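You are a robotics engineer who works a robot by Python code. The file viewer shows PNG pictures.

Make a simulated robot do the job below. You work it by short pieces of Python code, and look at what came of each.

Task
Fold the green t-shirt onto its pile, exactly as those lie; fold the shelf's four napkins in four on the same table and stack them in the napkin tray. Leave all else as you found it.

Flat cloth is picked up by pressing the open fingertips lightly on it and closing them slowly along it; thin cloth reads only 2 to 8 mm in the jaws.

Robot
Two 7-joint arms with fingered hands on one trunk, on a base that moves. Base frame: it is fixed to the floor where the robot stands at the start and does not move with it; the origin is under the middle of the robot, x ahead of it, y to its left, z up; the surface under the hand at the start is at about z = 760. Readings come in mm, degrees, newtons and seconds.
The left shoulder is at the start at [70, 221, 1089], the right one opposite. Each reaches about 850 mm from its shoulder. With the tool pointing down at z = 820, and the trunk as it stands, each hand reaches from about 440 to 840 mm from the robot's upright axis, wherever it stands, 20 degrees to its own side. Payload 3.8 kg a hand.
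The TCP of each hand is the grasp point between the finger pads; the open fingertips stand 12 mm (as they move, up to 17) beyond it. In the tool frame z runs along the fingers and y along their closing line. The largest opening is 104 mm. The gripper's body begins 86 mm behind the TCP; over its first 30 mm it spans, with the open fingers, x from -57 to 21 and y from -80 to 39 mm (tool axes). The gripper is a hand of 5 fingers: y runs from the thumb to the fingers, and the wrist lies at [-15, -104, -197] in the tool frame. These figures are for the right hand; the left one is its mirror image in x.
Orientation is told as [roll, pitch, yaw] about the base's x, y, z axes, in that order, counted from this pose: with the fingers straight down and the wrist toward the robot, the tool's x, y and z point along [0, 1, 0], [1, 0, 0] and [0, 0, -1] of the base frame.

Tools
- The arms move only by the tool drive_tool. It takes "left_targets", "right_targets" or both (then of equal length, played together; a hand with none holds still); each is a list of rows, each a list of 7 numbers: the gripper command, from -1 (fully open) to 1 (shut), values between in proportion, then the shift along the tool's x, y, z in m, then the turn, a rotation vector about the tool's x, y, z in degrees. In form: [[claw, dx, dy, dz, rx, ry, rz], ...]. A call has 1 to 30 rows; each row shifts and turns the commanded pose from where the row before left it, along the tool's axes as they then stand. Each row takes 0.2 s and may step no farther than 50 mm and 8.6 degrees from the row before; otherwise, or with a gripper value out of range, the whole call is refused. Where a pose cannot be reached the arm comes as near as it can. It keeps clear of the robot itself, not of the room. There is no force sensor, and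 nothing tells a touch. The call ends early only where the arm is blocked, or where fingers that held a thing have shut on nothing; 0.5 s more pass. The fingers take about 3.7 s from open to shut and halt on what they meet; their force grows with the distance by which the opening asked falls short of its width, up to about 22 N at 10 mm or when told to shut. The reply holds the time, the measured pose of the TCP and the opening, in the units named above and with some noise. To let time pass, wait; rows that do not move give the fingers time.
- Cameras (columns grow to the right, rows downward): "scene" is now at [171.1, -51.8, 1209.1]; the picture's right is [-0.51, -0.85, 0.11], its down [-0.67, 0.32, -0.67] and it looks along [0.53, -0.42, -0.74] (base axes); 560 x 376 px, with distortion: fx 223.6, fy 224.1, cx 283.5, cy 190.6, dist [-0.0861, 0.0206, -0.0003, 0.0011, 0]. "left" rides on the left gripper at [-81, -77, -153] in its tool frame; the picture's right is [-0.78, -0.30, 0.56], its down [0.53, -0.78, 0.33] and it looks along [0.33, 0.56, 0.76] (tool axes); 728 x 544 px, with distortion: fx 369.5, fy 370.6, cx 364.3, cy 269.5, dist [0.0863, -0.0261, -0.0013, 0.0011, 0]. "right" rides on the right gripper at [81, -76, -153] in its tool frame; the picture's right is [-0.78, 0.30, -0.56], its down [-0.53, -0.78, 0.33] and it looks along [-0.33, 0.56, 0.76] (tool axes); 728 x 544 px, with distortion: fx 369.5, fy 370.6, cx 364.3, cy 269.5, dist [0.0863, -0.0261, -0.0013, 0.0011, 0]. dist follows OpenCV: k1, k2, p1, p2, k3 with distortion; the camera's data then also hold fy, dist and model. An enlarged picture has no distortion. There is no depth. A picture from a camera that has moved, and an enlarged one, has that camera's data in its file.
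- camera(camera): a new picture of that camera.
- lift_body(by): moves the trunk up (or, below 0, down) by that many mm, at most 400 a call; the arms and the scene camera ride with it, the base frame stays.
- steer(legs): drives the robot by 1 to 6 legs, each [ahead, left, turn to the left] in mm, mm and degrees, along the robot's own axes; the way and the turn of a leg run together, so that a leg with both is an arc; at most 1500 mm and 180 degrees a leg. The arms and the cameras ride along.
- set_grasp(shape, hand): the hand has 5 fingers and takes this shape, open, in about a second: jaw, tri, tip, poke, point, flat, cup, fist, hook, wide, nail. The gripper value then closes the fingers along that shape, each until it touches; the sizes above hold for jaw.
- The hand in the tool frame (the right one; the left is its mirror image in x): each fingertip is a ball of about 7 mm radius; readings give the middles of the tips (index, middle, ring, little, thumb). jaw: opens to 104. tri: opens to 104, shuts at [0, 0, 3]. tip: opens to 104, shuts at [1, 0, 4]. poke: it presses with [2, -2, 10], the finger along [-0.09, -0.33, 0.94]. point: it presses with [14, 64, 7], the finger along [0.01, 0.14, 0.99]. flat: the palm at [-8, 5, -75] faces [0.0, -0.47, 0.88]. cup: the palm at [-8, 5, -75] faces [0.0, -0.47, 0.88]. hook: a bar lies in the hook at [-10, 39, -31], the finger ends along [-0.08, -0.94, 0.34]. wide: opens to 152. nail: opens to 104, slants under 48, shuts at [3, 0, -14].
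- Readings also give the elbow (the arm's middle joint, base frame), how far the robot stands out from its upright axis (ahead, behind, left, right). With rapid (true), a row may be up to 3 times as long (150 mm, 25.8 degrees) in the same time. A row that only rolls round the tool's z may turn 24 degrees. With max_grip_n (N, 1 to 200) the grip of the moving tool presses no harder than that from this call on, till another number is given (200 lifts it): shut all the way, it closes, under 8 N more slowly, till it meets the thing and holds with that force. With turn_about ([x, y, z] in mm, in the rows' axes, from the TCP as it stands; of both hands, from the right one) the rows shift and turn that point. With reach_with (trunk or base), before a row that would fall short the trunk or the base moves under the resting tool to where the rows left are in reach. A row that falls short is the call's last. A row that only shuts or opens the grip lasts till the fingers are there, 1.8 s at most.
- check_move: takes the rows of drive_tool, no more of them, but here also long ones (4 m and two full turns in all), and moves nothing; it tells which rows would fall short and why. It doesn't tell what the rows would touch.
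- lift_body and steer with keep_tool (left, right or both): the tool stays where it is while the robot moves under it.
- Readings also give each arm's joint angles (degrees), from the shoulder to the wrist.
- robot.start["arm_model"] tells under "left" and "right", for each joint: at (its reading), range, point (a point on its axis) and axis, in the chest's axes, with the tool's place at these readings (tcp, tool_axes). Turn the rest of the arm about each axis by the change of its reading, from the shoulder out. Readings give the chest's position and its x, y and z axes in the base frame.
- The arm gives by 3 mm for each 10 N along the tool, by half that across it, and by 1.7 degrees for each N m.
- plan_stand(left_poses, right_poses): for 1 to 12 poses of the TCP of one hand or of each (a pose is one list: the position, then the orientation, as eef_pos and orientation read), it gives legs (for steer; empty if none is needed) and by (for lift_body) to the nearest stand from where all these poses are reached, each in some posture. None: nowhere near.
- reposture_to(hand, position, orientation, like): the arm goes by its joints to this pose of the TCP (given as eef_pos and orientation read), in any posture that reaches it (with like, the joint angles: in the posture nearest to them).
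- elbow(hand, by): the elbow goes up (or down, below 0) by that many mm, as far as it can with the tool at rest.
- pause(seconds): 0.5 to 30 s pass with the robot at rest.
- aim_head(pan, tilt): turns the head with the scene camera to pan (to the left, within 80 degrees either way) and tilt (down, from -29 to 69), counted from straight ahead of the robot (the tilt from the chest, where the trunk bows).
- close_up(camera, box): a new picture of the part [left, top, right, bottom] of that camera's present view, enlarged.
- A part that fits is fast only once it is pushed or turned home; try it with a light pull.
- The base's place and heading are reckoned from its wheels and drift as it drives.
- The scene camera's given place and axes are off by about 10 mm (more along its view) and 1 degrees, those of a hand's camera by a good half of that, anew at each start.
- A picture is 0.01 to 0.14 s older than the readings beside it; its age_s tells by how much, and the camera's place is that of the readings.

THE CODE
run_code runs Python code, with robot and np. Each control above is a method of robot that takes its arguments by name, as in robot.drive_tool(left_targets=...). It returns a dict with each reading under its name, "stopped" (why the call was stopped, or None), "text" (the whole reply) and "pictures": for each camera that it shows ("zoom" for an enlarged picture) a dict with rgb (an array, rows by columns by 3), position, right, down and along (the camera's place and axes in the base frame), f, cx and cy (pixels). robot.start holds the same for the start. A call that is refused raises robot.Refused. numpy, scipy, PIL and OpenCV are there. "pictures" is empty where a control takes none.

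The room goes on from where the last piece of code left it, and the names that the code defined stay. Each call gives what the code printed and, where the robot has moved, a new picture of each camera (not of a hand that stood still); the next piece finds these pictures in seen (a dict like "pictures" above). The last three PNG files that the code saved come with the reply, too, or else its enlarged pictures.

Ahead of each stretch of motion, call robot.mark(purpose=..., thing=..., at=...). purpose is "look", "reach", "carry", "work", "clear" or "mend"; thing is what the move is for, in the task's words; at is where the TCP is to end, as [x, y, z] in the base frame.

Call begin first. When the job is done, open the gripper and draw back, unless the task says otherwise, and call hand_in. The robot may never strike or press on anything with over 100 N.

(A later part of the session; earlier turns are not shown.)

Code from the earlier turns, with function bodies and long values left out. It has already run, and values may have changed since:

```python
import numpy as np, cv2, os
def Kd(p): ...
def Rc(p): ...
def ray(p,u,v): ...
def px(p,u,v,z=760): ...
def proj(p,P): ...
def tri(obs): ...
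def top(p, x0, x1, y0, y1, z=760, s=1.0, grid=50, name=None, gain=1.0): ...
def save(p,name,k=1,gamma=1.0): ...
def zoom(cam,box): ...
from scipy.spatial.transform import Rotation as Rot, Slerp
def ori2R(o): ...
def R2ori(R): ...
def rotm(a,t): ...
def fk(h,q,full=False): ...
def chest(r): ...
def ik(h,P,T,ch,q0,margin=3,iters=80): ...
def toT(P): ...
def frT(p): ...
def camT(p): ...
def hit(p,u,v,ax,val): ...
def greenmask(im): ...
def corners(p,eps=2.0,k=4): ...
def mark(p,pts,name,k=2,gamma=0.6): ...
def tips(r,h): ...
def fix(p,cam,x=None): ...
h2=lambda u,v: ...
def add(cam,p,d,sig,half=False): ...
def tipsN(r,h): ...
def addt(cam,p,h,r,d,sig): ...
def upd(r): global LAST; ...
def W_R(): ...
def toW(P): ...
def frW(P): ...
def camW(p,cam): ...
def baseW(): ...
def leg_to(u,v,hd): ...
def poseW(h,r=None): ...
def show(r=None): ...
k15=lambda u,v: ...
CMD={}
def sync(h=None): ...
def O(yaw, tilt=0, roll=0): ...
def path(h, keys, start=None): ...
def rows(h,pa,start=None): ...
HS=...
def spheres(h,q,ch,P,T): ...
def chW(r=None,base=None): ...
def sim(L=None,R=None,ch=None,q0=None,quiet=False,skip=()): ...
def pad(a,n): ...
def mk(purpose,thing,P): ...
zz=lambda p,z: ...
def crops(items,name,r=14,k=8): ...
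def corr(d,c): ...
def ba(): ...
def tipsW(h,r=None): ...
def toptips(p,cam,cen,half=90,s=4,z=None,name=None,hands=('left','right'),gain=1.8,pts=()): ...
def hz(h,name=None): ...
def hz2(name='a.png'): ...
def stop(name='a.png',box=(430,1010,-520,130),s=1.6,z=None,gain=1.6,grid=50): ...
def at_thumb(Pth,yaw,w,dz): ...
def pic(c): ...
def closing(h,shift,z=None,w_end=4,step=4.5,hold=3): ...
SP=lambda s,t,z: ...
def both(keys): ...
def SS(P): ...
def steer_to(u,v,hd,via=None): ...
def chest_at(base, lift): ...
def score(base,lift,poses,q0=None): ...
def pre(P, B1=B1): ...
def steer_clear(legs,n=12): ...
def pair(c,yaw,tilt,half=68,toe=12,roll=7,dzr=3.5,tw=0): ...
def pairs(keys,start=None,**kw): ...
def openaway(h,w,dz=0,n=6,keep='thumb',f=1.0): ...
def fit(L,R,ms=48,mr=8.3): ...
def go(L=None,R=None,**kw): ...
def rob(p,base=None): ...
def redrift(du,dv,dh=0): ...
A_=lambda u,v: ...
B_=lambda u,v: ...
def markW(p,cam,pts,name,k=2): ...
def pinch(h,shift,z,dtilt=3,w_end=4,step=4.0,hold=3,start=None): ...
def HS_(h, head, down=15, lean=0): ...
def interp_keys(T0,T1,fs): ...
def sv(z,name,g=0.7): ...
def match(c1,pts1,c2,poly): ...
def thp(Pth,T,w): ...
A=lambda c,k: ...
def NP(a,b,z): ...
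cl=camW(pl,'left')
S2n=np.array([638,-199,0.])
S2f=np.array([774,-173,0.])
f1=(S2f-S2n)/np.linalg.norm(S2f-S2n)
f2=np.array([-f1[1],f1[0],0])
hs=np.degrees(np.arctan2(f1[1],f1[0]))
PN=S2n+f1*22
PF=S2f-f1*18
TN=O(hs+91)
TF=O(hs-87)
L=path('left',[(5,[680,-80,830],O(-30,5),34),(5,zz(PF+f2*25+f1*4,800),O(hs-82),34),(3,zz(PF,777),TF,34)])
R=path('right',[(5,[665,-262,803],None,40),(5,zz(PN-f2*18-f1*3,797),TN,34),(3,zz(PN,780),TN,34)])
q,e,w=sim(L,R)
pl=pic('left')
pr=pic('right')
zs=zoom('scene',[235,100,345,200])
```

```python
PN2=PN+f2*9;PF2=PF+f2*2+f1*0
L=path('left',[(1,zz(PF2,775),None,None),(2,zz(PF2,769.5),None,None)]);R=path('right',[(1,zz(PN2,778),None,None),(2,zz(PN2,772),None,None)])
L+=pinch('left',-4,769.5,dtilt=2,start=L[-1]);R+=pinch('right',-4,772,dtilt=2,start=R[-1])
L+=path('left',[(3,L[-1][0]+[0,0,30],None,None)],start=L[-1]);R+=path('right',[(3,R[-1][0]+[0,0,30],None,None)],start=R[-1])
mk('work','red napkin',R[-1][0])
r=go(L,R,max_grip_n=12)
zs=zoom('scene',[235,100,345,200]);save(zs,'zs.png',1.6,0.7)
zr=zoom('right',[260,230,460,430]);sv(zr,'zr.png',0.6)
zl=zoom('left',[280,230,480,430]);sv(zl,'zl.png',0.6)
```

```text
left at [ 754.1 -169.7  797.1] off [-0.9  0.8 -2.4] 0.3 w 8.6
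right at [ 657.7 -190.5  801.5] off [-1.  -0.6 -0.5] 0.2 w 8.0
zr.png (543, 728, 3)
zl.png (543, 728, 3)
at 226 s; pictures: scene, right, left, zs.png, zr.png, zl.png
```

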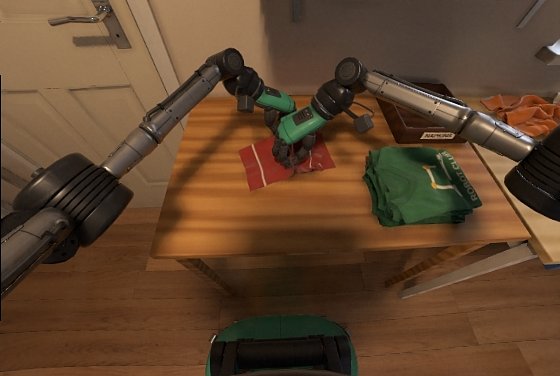

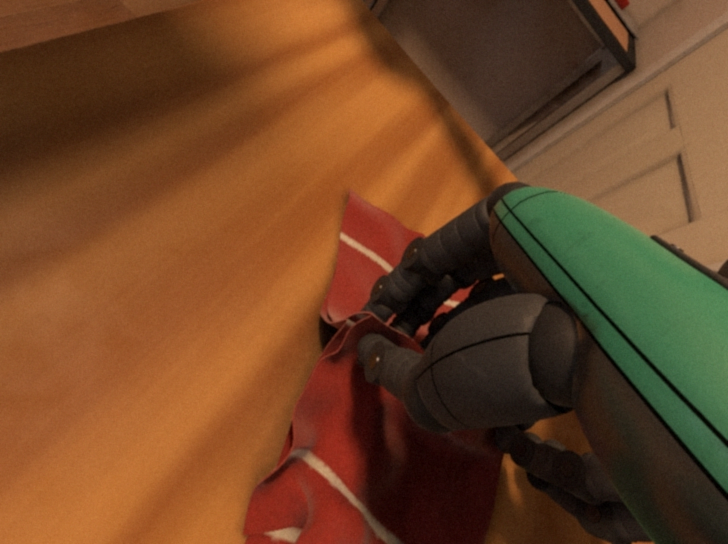

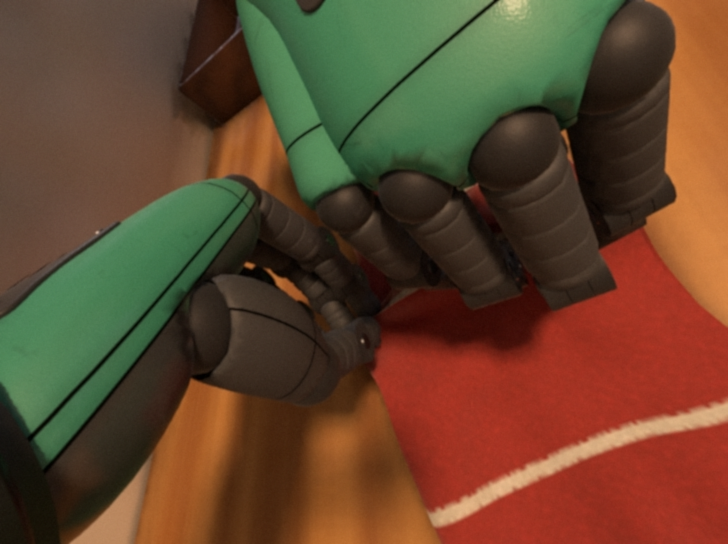

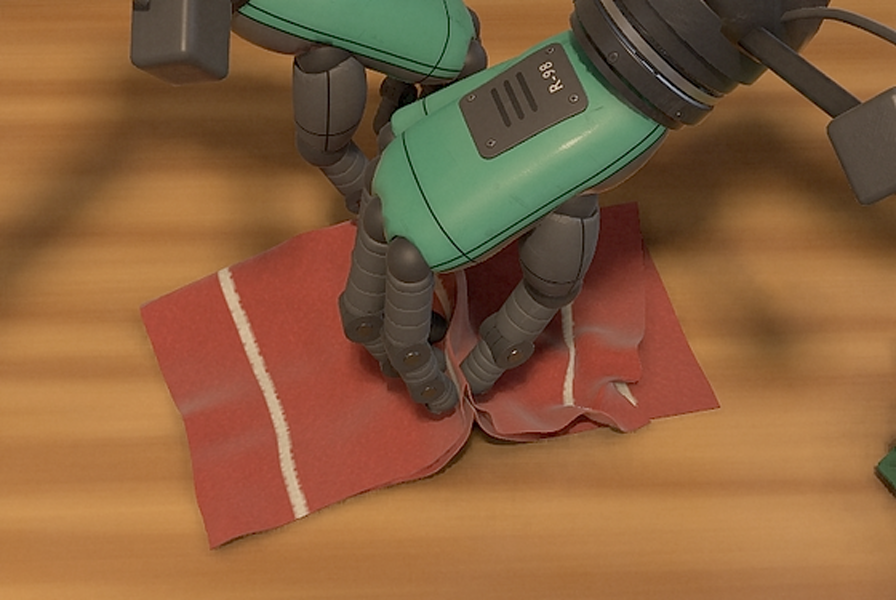

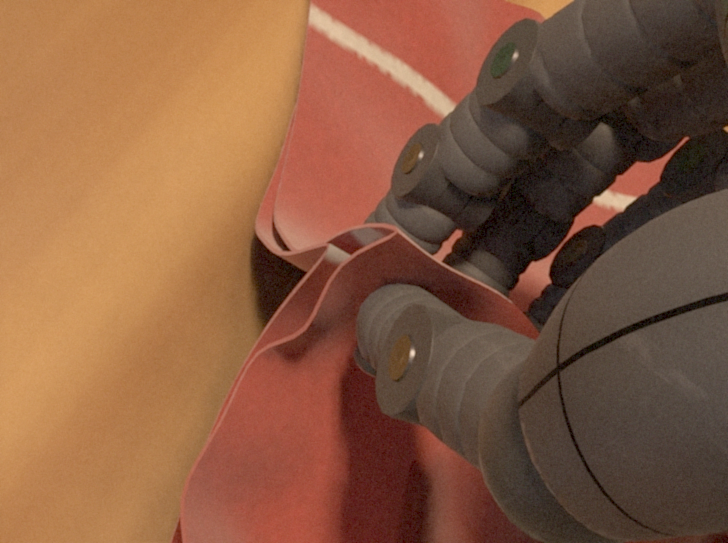

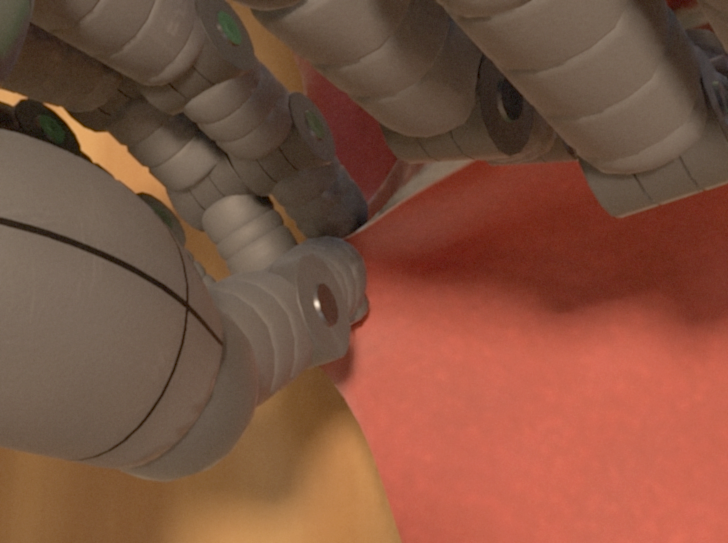

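```python
PL0,TL0,_=CMD['left'];PR0,TR0,_=CMD['right']
def lean(T,deg): return Rot.from_rotvec(-f1*np.radians(deg)).as_matrix()@T   # wrist toward +f2
K=[(2,-28,0,848,0),(2,-58,0,892,0),(2,-68,14,905,0),(2,-68,55,880,3),(2,-68,105,832,9),(2,-68,150,791,16),(2,-68,172,777,20)]
L=path('left',[(n,zz(PL0+f1*a+f2*b,z),lean(TL0,t),None) for n,a,b,z,t in K])
R=path('right',[(n,zz(PR0+f1*a+f2*b,z+2),lean(TR0,t),None) for n,a,b,z,t in K])
print(L[-1][1][:,2].round(2),R[-1][1][:,2].round(2))
q,e,w=sim(L,R);print(w['arms'])
go(L,R,check=True)
```

```text
[ 0.07 -0.37 -0.93] [ 0.06 -0.3  -0.95]
ik {'left': (np.float64(0.3), 4), 'right': (np.float64(0.2), 4)} near {('left', 'shelf'): (31, 3, 'hand8'), ('left', 'table'): (31, 13, 'hand4'), ('left', 'lip'): (30, 3, 'hand8'), 'arms': (15, 13, 'hand6', 'hand3')} {'left': [38, 43, -32, 90, 101, -62, -65], 'right': [88, 8, -94, 84, 87, -67, -27]}
(15, 13, 'hand6', 'hand3')
every row is in reach
left fingertips at the last pose, as now bent (base frame): [[610.0, -226.0, 776.0], [626.0, -225.0, 776.0], [644.0, -224.0, 776.0], [658.0, -222.0, 789.0], [615.0, -213.0, 774.0]]
right fingertips at the last pose, as now bent (base frame): [[514.0, -198.0, 772.0], [531.0, -199.0, 773.0], [547.0, -204.0, 777.0], [563.0, -200.0, 787.0], [517.0, -212.0, 779.0]]
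at 226 s; pictures: scene
```

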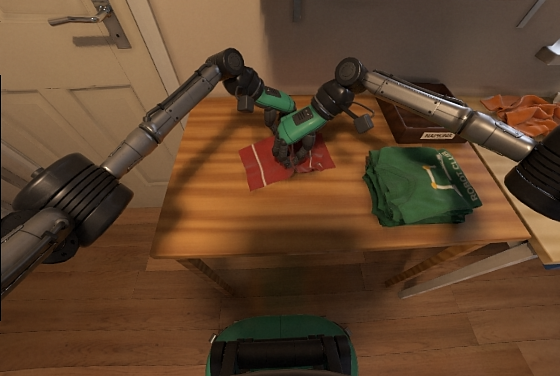

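```python
mk('work','red napkin',R[5][0])
r=go(L[:6],R[:6],max_grip_n=15)
Lrest,Rrest=L[6:],R[6:]
zs=zoom('scene',[215,100,345,230]);save(zs,'zs.png',1.6,0.7)
```

```text
left at [ 684.1 -169.1  903.2] off [-1.5  0.5 -1.8] 0.3 w 2.0
right at [ 588.5 -188.5  906.8] off [-0.9  0.5 -0.2] 0.3 w 6.0
at 228 s; pictures: scene, right, left, zs.png
```

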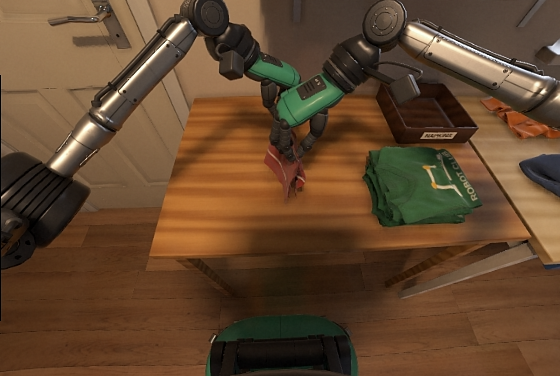

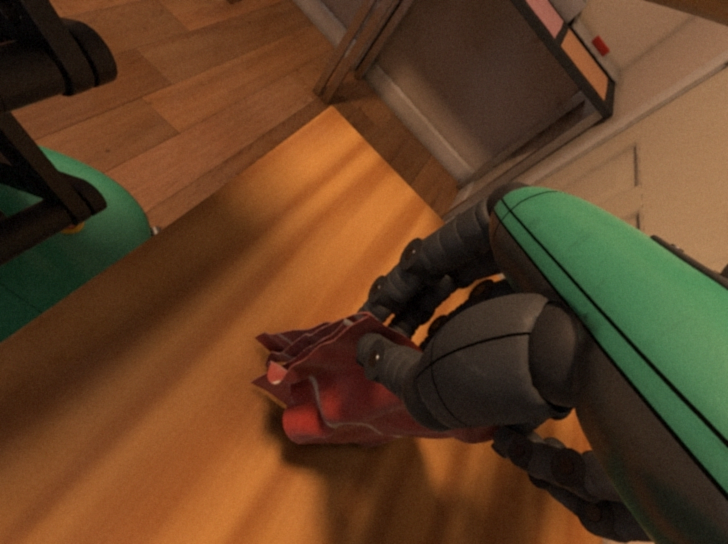

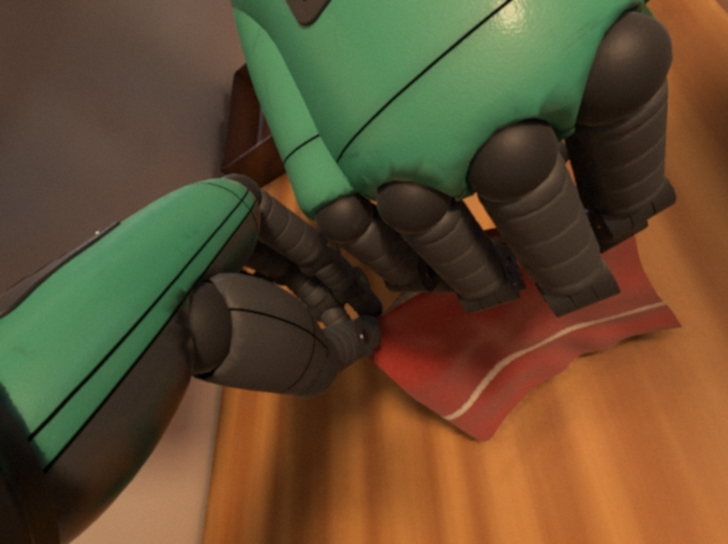

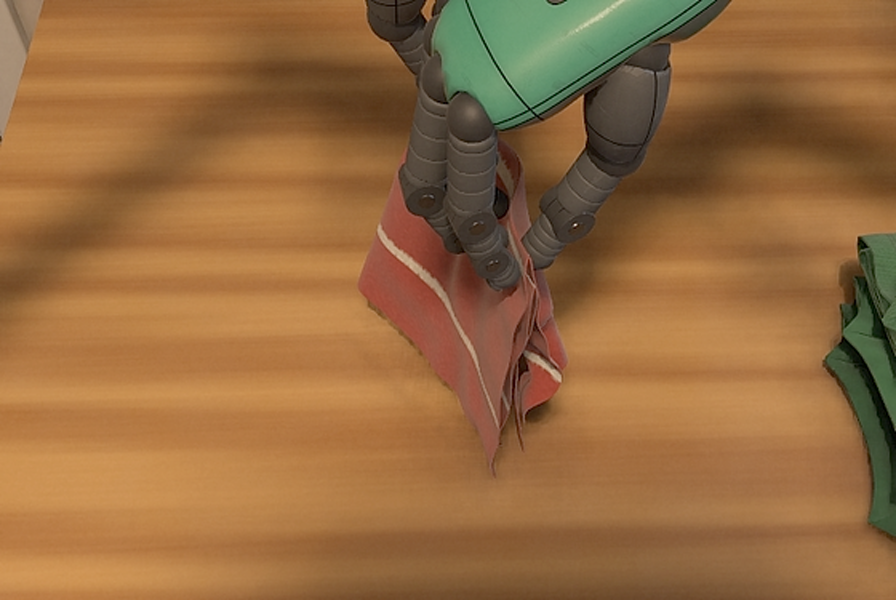

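```python
zl=zoom('left',[320,270,460,390]);sv(zl,'zl.png',0.55)
zr=zoom('right',[230,290,570,510]);sv(zr,'zr.png',0.55)
pl=pic('left');pr=pic('right');ps=pic('scene')
cl=camW(pl,'left');cr=camW(pr,'right');cs=camW(zs,'scene');s_=A(cs,1.6)
print('Lf',tri([(cl,481,440),s_(360,293)]),'Ln',tri([(cl,682,327),s_(494,476),(cr,256,337)]))
print('s1f',tri([(cl,447,418),s_(379,228)]))
print(tipsW('left').round(0),tipsW('right').round(0))
```

```text
zl.png (543, 728, 3)
zr.png (543, 728, 3)
Lf (array([ 677.2, -118.3,  779.5]), [4.5, 4.5]) Ln (array([ 555.8, -174. ,  779.6]), [5.2, 6.4, 1.7])
s1f (array([ 678.9, -129.9,  827.9]), [2.6, 2.6])
[[ 680. -180.  900.]
 [ 696. -171.  900.]
 [ 712. -166.  902.]
 [ 727. -162.  915.]
 [ 683. -168.  901.]] [[ 580. -180.  903.]
 [ 598. -176.  904.]
 [ 615. -178.  907.]
 [ 630. -175.  919.]
 [ 588. -193.  906.]]
at 229 s; pictures: zl.png, zr.png
```

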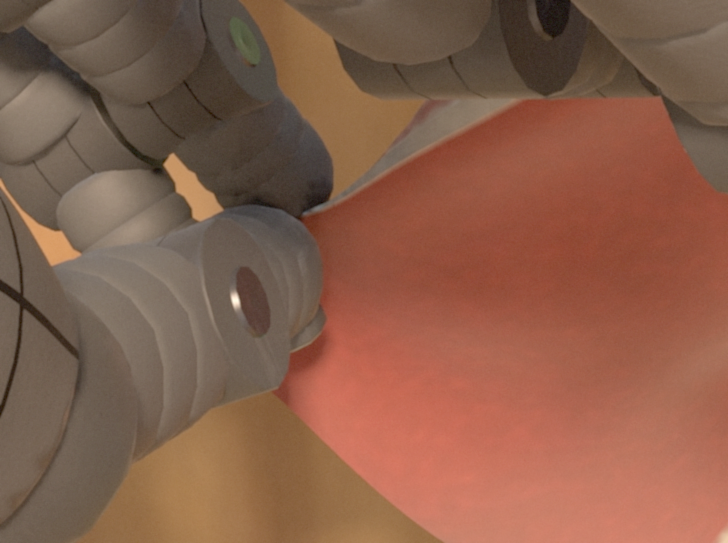

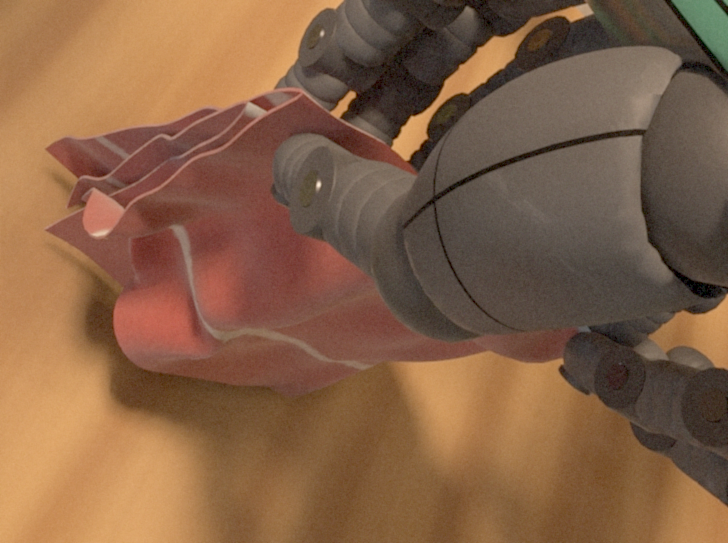

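```python
K=[(2,-66,52,887,1),(2,-64,98,874,4),(2,-62,142,836,9),(2,-60,182,793,16),(2,-60,202,777,20)]
L=path('left',[(n,zz(PL0+f1*a+f2*b,z),lean(TL0,t),None) for n,a,b,z,t in K])
R=path('right',[(n,zz(PR0+f1*a+f2*b,z+2),lean(TR0,t),None) for n,a,b,z,t in K])
q,e,w=sim(L,R)
assert max(v[0] for v in e.values())<3
mk('work','red napkin',R[-1][0])
r=go(L,R)
c=stop('a.png',box=(500,780,-220,100),s=3)
zr=zoom('right',[200,250,540,544]);sv(zr,'zr.png',0.6)
```

```text
ik {'left': (np.float64(0.0), 9), 'right': (np.float64(0.0), 9)} near {('left', 'table'): (31, 9, 'hand4'), 'arms': (15, 9, 'hand6', 'hand3')} {'left': [38, 46, -31, 88, 105, -64, -69], 'right': [88, 2, -94, 77, 88, -66, -28]}
left at [657.   17.9 776.1] off [-1.2  1.3 -0.9] 0.2 w 0.4
right at [561.5  -2.9 778.4] off [-0.4 -0.1 -0.6] 0.5 w 6.0
zr.png (543, 728, 3)
at 231 s; pictures: scene, right, left, a.png, zr.png
```

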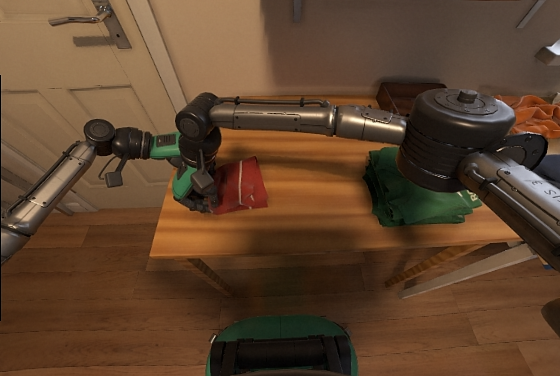

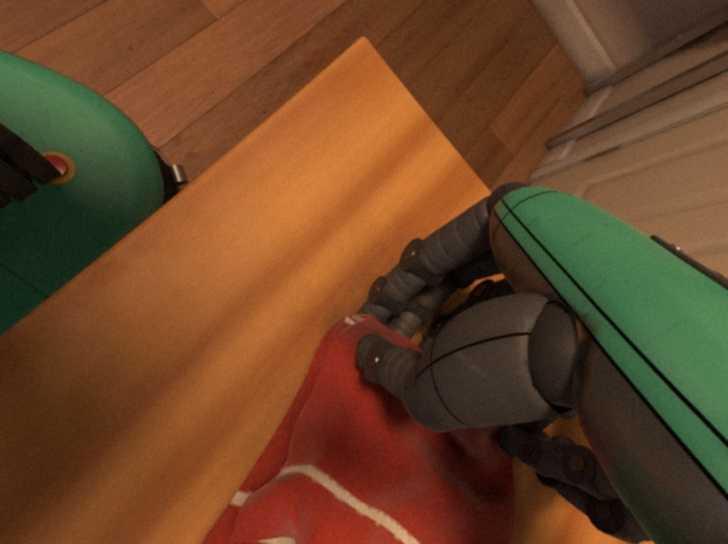

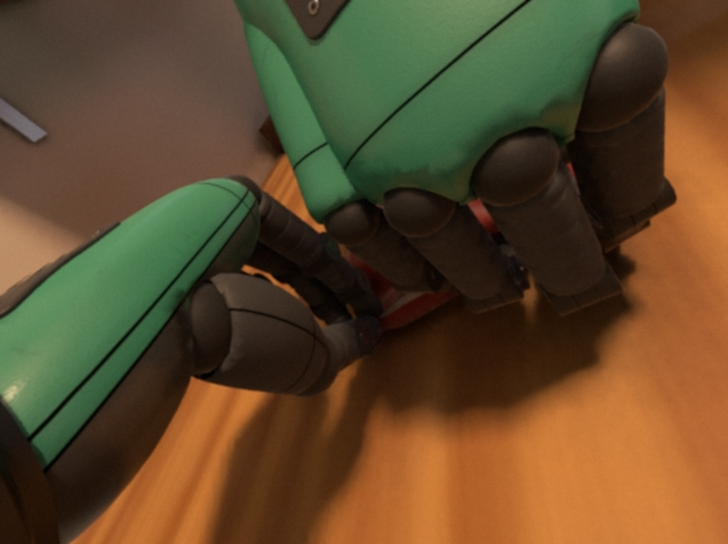

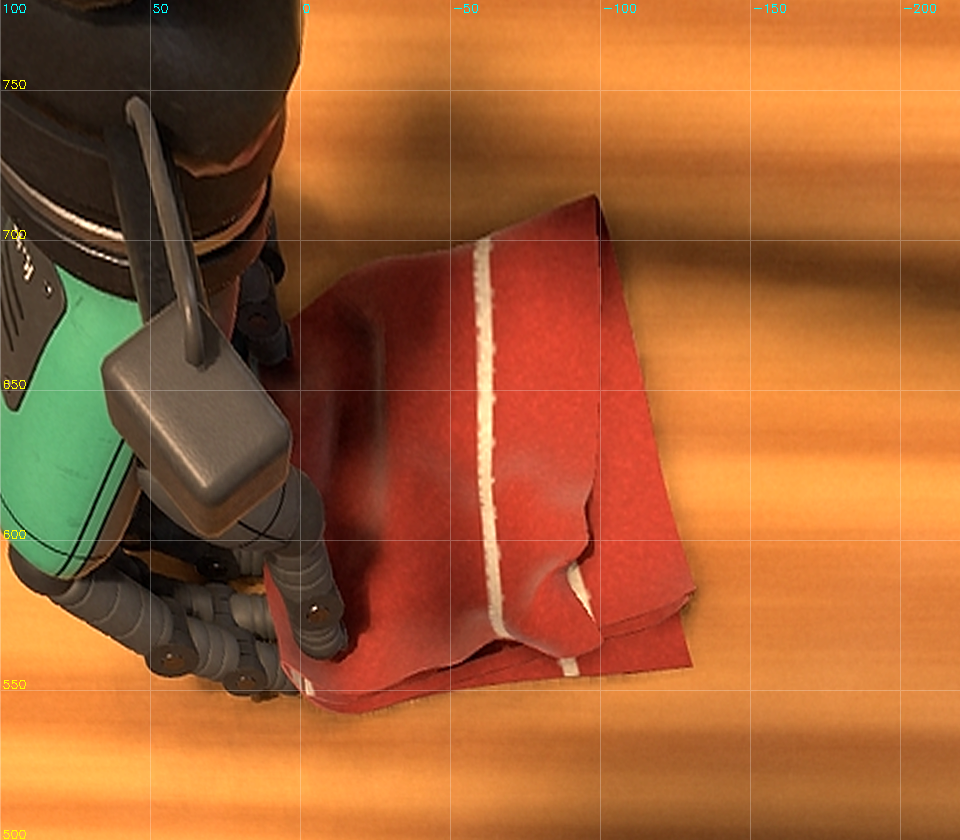

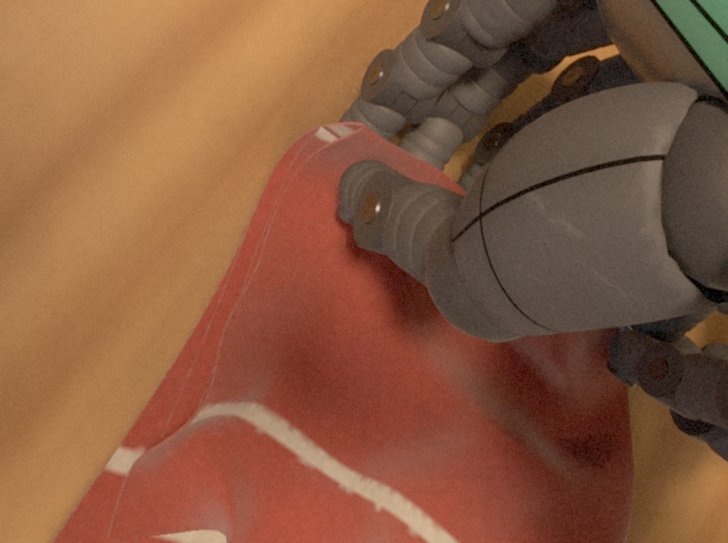

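```python
Pl,Tl,_=CMD['left'];Pr,Tr,_=CMD['right']
L=path('left',[(3,Pl+f2*4+[0,0,4],None,22),(2,Pl+f2*26+[0,0,8],None,28),(3,Pl+f2*75+f1*5+[0,0,60],O(-70,15),34),(5,[640,150,900],O(-35,20),40)])
R=path('right',[(3,Pr+f2*4+[0,0,4],None,22),(2,Pr+f2*22+[0,0,7],None,28),(3,Pr+f2*24+f1*8+[0,0,30],O(hs+88,-10),34),(5,Pr+f2*6+f1*48+[0,0,28],O(hs+84,-4),36)])
q,e,w=sim(L,R);print(w['arms'])
assert max(v[0] for v in e.values())<3 and w['arms'][0]>10
mk('clear','red napkin',R[-1][0])
r=go(L,R)
c=stop('a.png',box=(500,780,-220,100),s=3)
pr=pic('right');toptips(pr,'right',(620,-30),half=110,s=3.5,z=765,name='c.png',hands=('right',))
```

```text
ik {'left': (np.float64(0.3), 4), 'right': (np.float64(0.2), 10)} near {('left', 'table'): (32, 0, 'hand4'), 'arms': (13, 6, 'hand2', 'hand3')} {'left': [11, 105, -18, 119, 132, -13, -41], 'right': [85, 6, -86, 74, 92, -59, -32]}
(13, 6, 'hand2', 'hand3')
left at [638.8 150.1 899.1] off [-1.2  0.1 -0.9] 0.3 w 40.0
right at [606.4  10.9 806.6] off [-1.5 -1.2 -0.4] 0.5 w 35.8
at 234 s; pictures: scene, right, left, a.png, c.png
```

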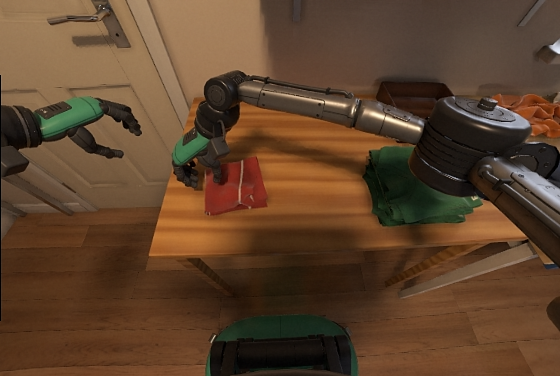

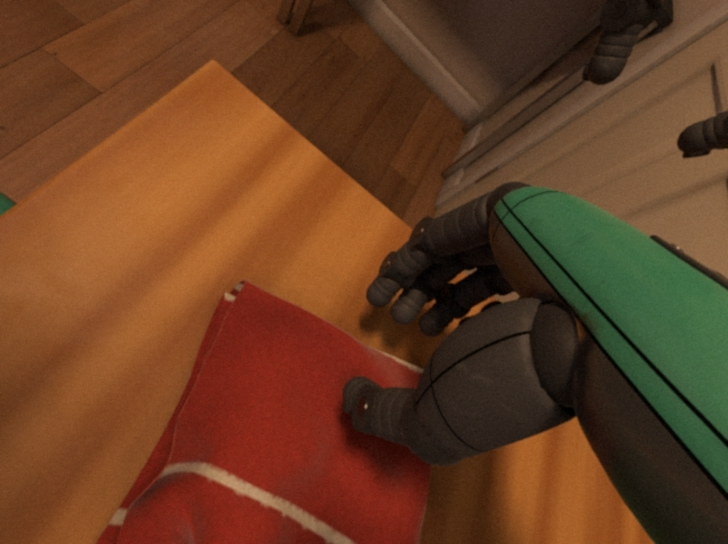

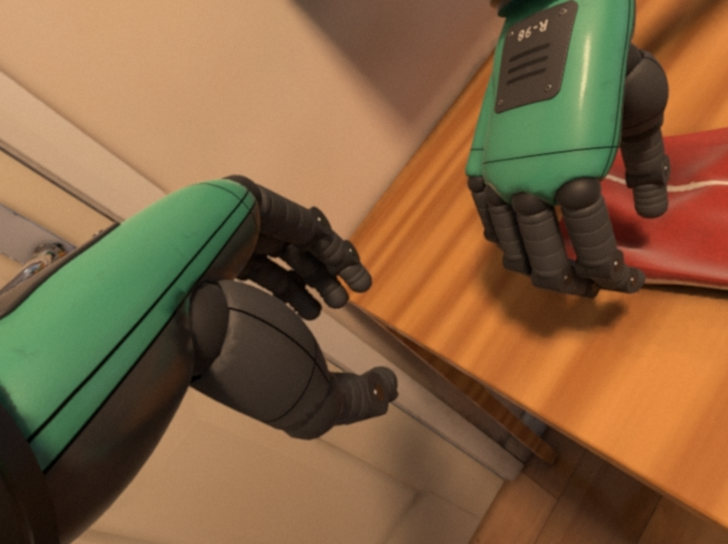

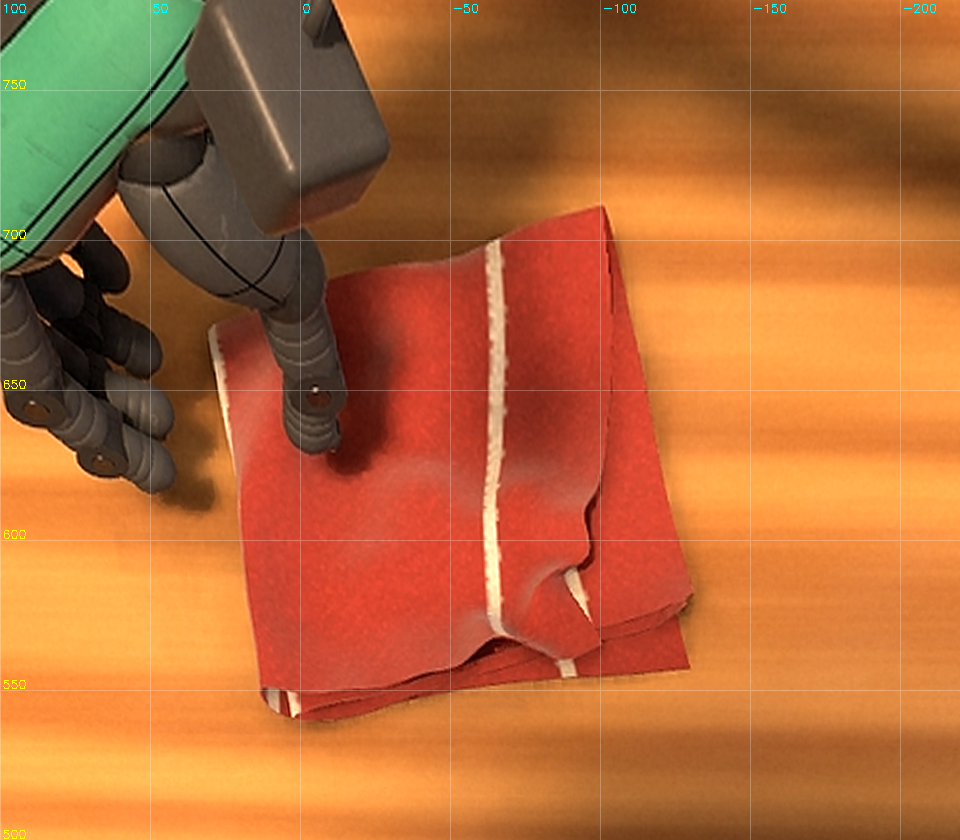

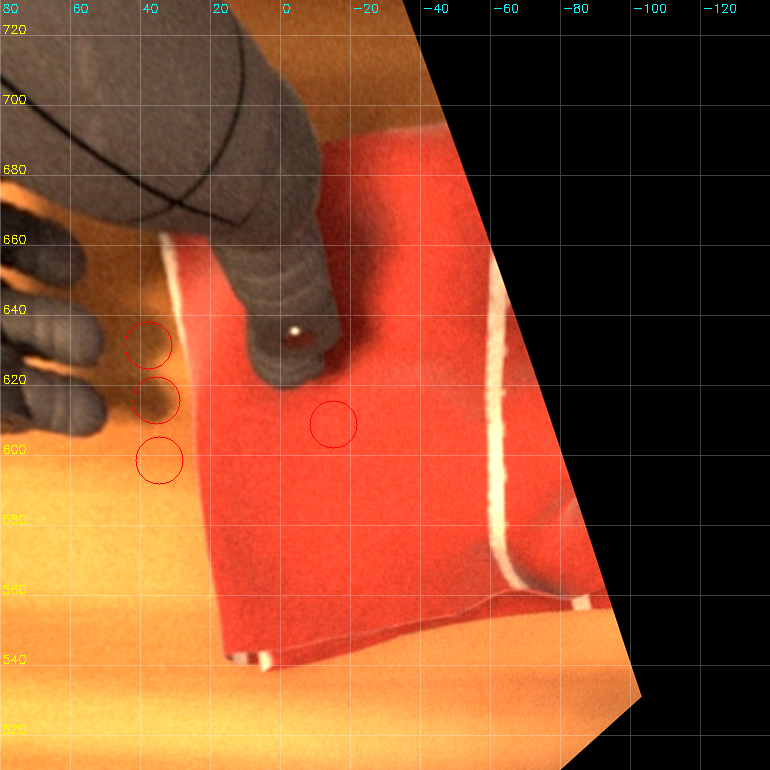

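```python
yw=97;Tg=O(yw,-7);yv=Tg[:,1]
Pth=np.array([609,-6,0.]);Pg=zz(Pth+yv*20.5,772)
R=path('right',[(2,zz(Pg,785),Tg,27),(2,Pg,Tg,26)])
R+=path('right',[(6,Pg-yv*15.5+[0,0,-0.5],None,4)],start=R[-1]);R+=[[R[-1][0],Tg,0.]]*3
P1=R[-1][0]
R+=path('right',[(3,P1+[2,-14,42],O(yw,0),None)],start=R[-1])
q,e,w=sim(None,R)
mk('reach','red napkin',P1)
r=go(None,R,max_grip_n=15)
zr=zoom('right',[230,240,490,460]);sv(zr,'zr.png',0.6)
zs=zoom('scene',[170,120,290,230]);save(zs,'zs.png',1.5,0.7)
```

```text
ik {'left': (0, 0), 'right': (np.float64(0.3), 0)} near {} {'left': [14, 104, -20, 119, 128, -14, -38], 'right': [84, 13, -84, 79, 95, -58, -38]}
right at [609.9 -16.1 815.8] off [-0.5 -1.   0.4] 0.2 w 5.4
zr.png (543, 728, 3)
at 238 s; pictures: scene, right, zr.png, zs.png
```

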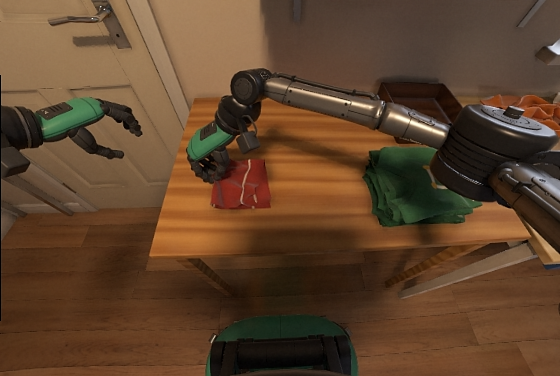

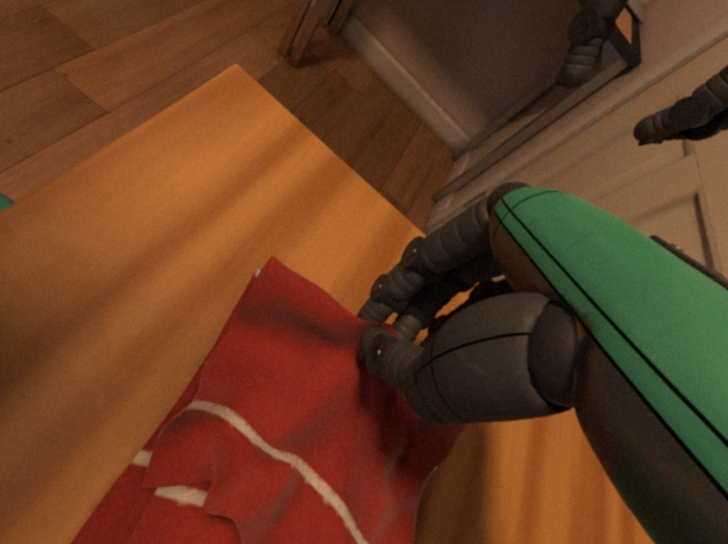

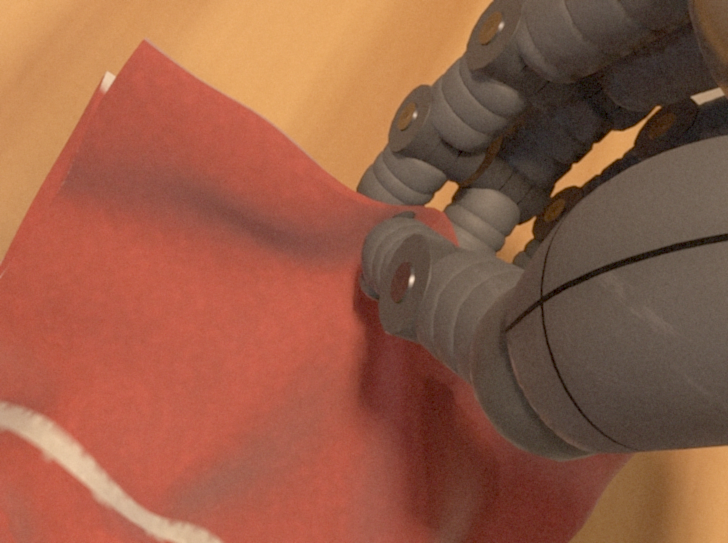

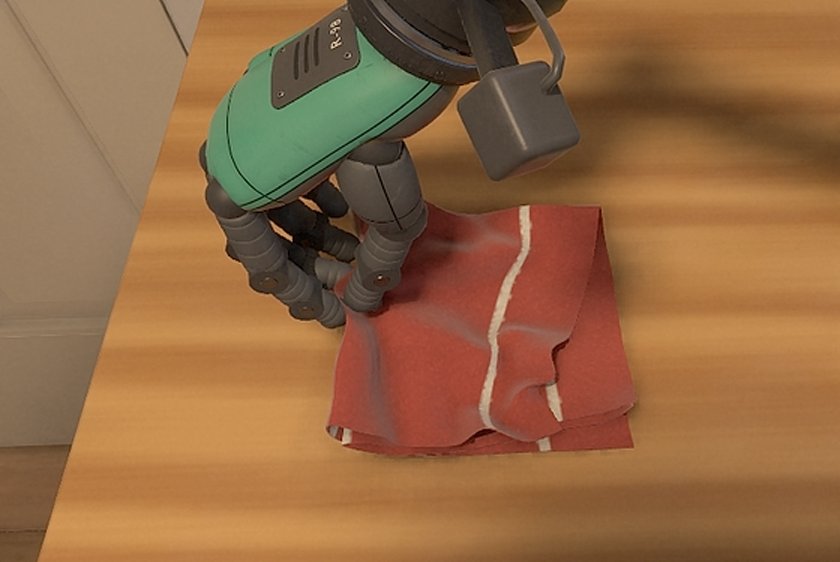

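```python
tp=tipsW('right');print(tp.round(1),np.linalg.norm(tp[:3]-tp[4],axis=1).round(1))
zs=zoom('scene',[200,165,250,215]);save(zs,'zs.png',1.5,0.7)
zr=zoom('right',[330,290,430,370]);sv(zr,'zr.png',0.55)
pl=pic('left');cl=camW(pl,'left');print(proj(cl,tp[4]))
p0=proj(cl,tp[4])[0];zl=zoom('left',[min(p0[0]-90,728-180),max(0,p0[1]-60),min(728,p0[0]+90),p0[1]+110]);sv(zl,'zl.png',0.6)
```

```text
[[602.3  -6.  811.8]
 [619.6  -7.7 814.1]
 [637.   -7.5 814.5]
 [652.3  -3.3 827.5]
 [609.5 -17.9 815.4]] [14.3 14.4 29.5]
zr.png (543, 728, 3)
[[643.16639796 186.28835782]]
zl.png (543, 728, 3)
at 238 s; pictures: zs.png, zr.png, zl.png
```

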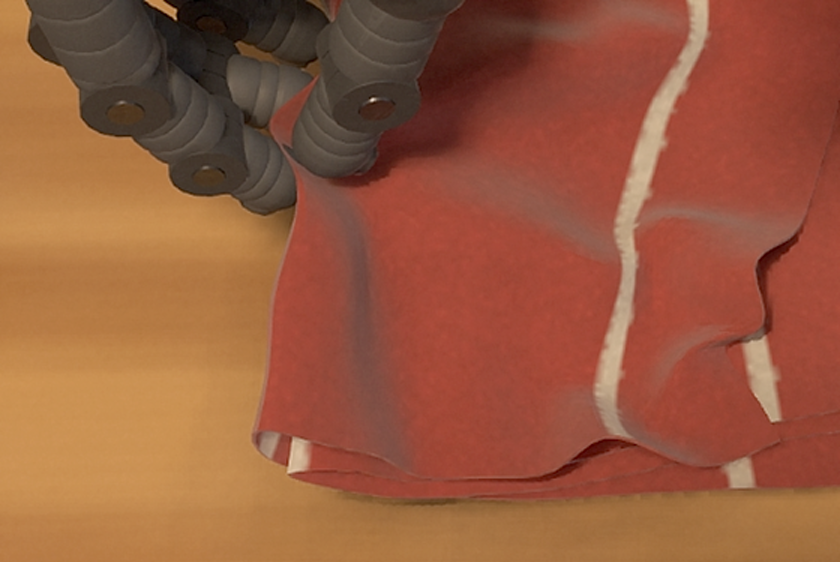

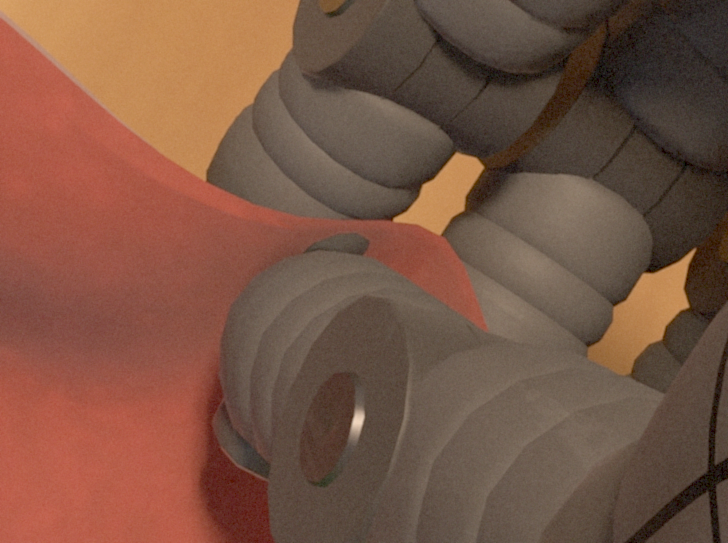

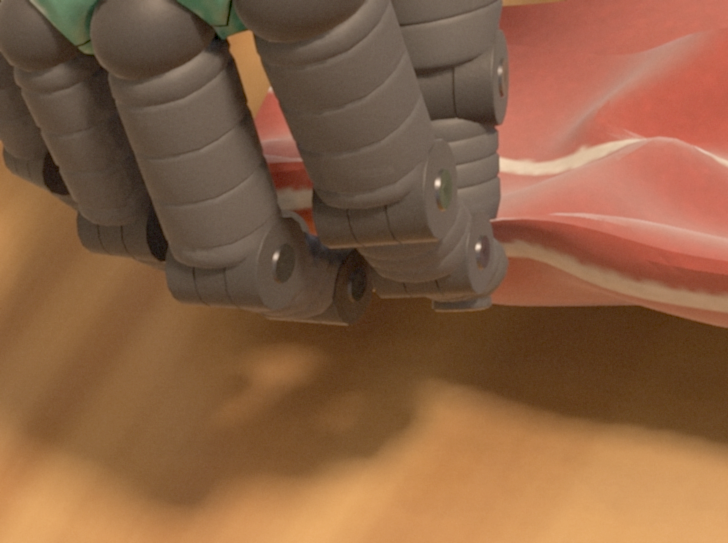

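```python
R=path('right',[(3,[615,-62,885],O(90,3),None),(5,[638,-175,945],O(52,20),None),(7,[668,-331,972],O(0,40),None)])
q,e,w=sim(None,R)
assert e['right'][0]<3 and min(v[0] for k,v in w.items())>15
mk('carry','red napkin',R[-1][0])
r=go(None,R)
zs=zoom('scene',[290,30,430,170]);save(zs,'zs.png',1.5,0.7)
steer_clear([[160,-440,0]])
```

```text
ik {'left': (0, 0), 'right': (np.float64(0.1), 7)} near {} {'left': [13, 104, -20, 119, 127, -14, -38], 'right': [68, 71, -68, 140, 2, -67, 82]}
right at [ 668. -331.  972.] off [-0. -0. -0.] 0.4 w 4.0
{'shelf': (51, 'hand1', np.float64(1.0)), 'lip': (49, 'hand0', np.float64(1.0))}
at 243 s; pictures: scene, right, zs.png
```

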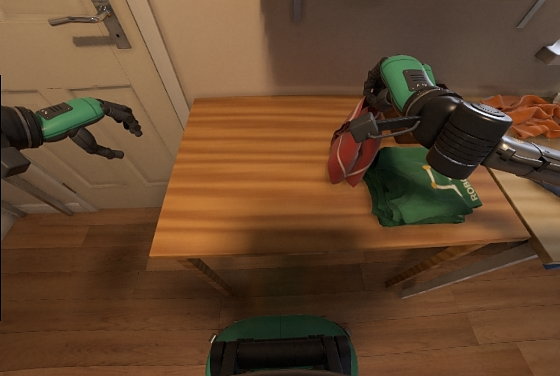

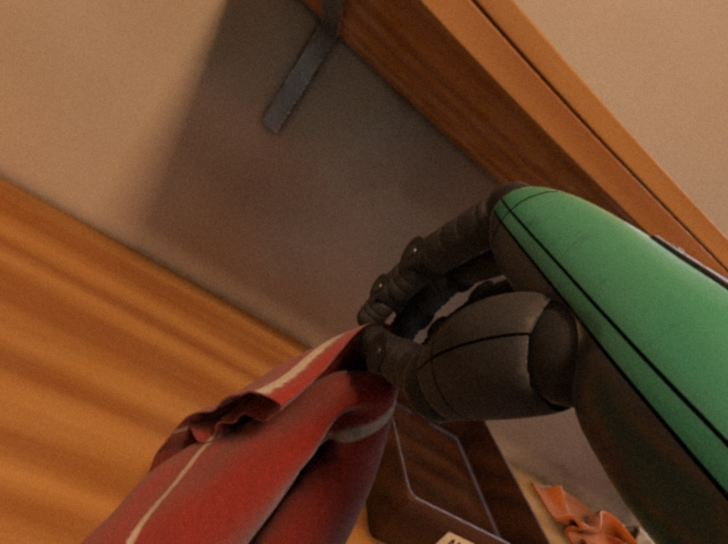

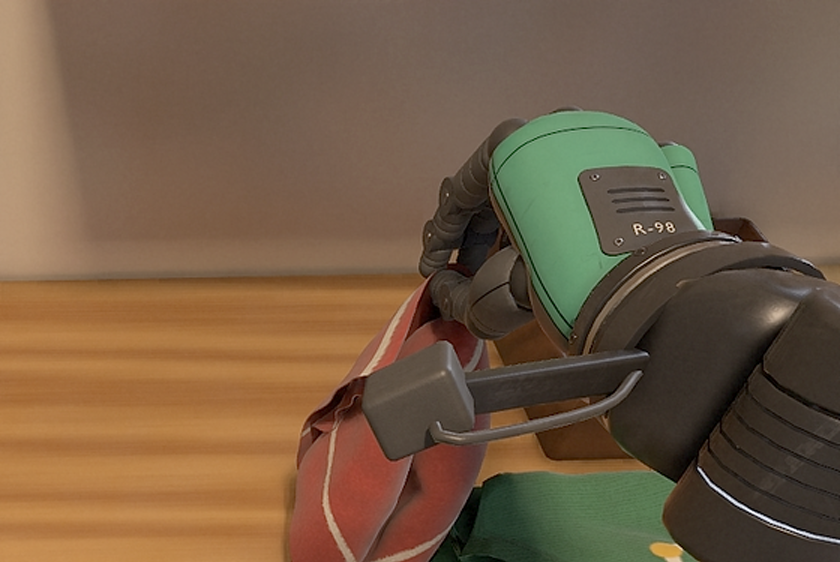

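```python
zs=zoom('scene',[305,85,405,205]);save(zs,'zs.png',2,0.7)
pr=pic('right');save(pr,'r.png',1.5,0.6)
pl=pic('left');save(pl,'l.png',1.5,0.6)
tp=tipsW('right');print(tp.round(1),np.linalg.norm(tp[:3]-tp[4],axis=1).round(1))
```

```text
[[ 679.  -324.7  975.9]
 [ 674.6 -341.6  975.3]
 [ 671.6 -359.7  973.2]
 [ 664.6 -374.2  984.5]
 [ 666.9 -330.3  970.6]] [14.3 14.4 29.9]
at 244 s; pictures: zs.png, r.png, l.png
```

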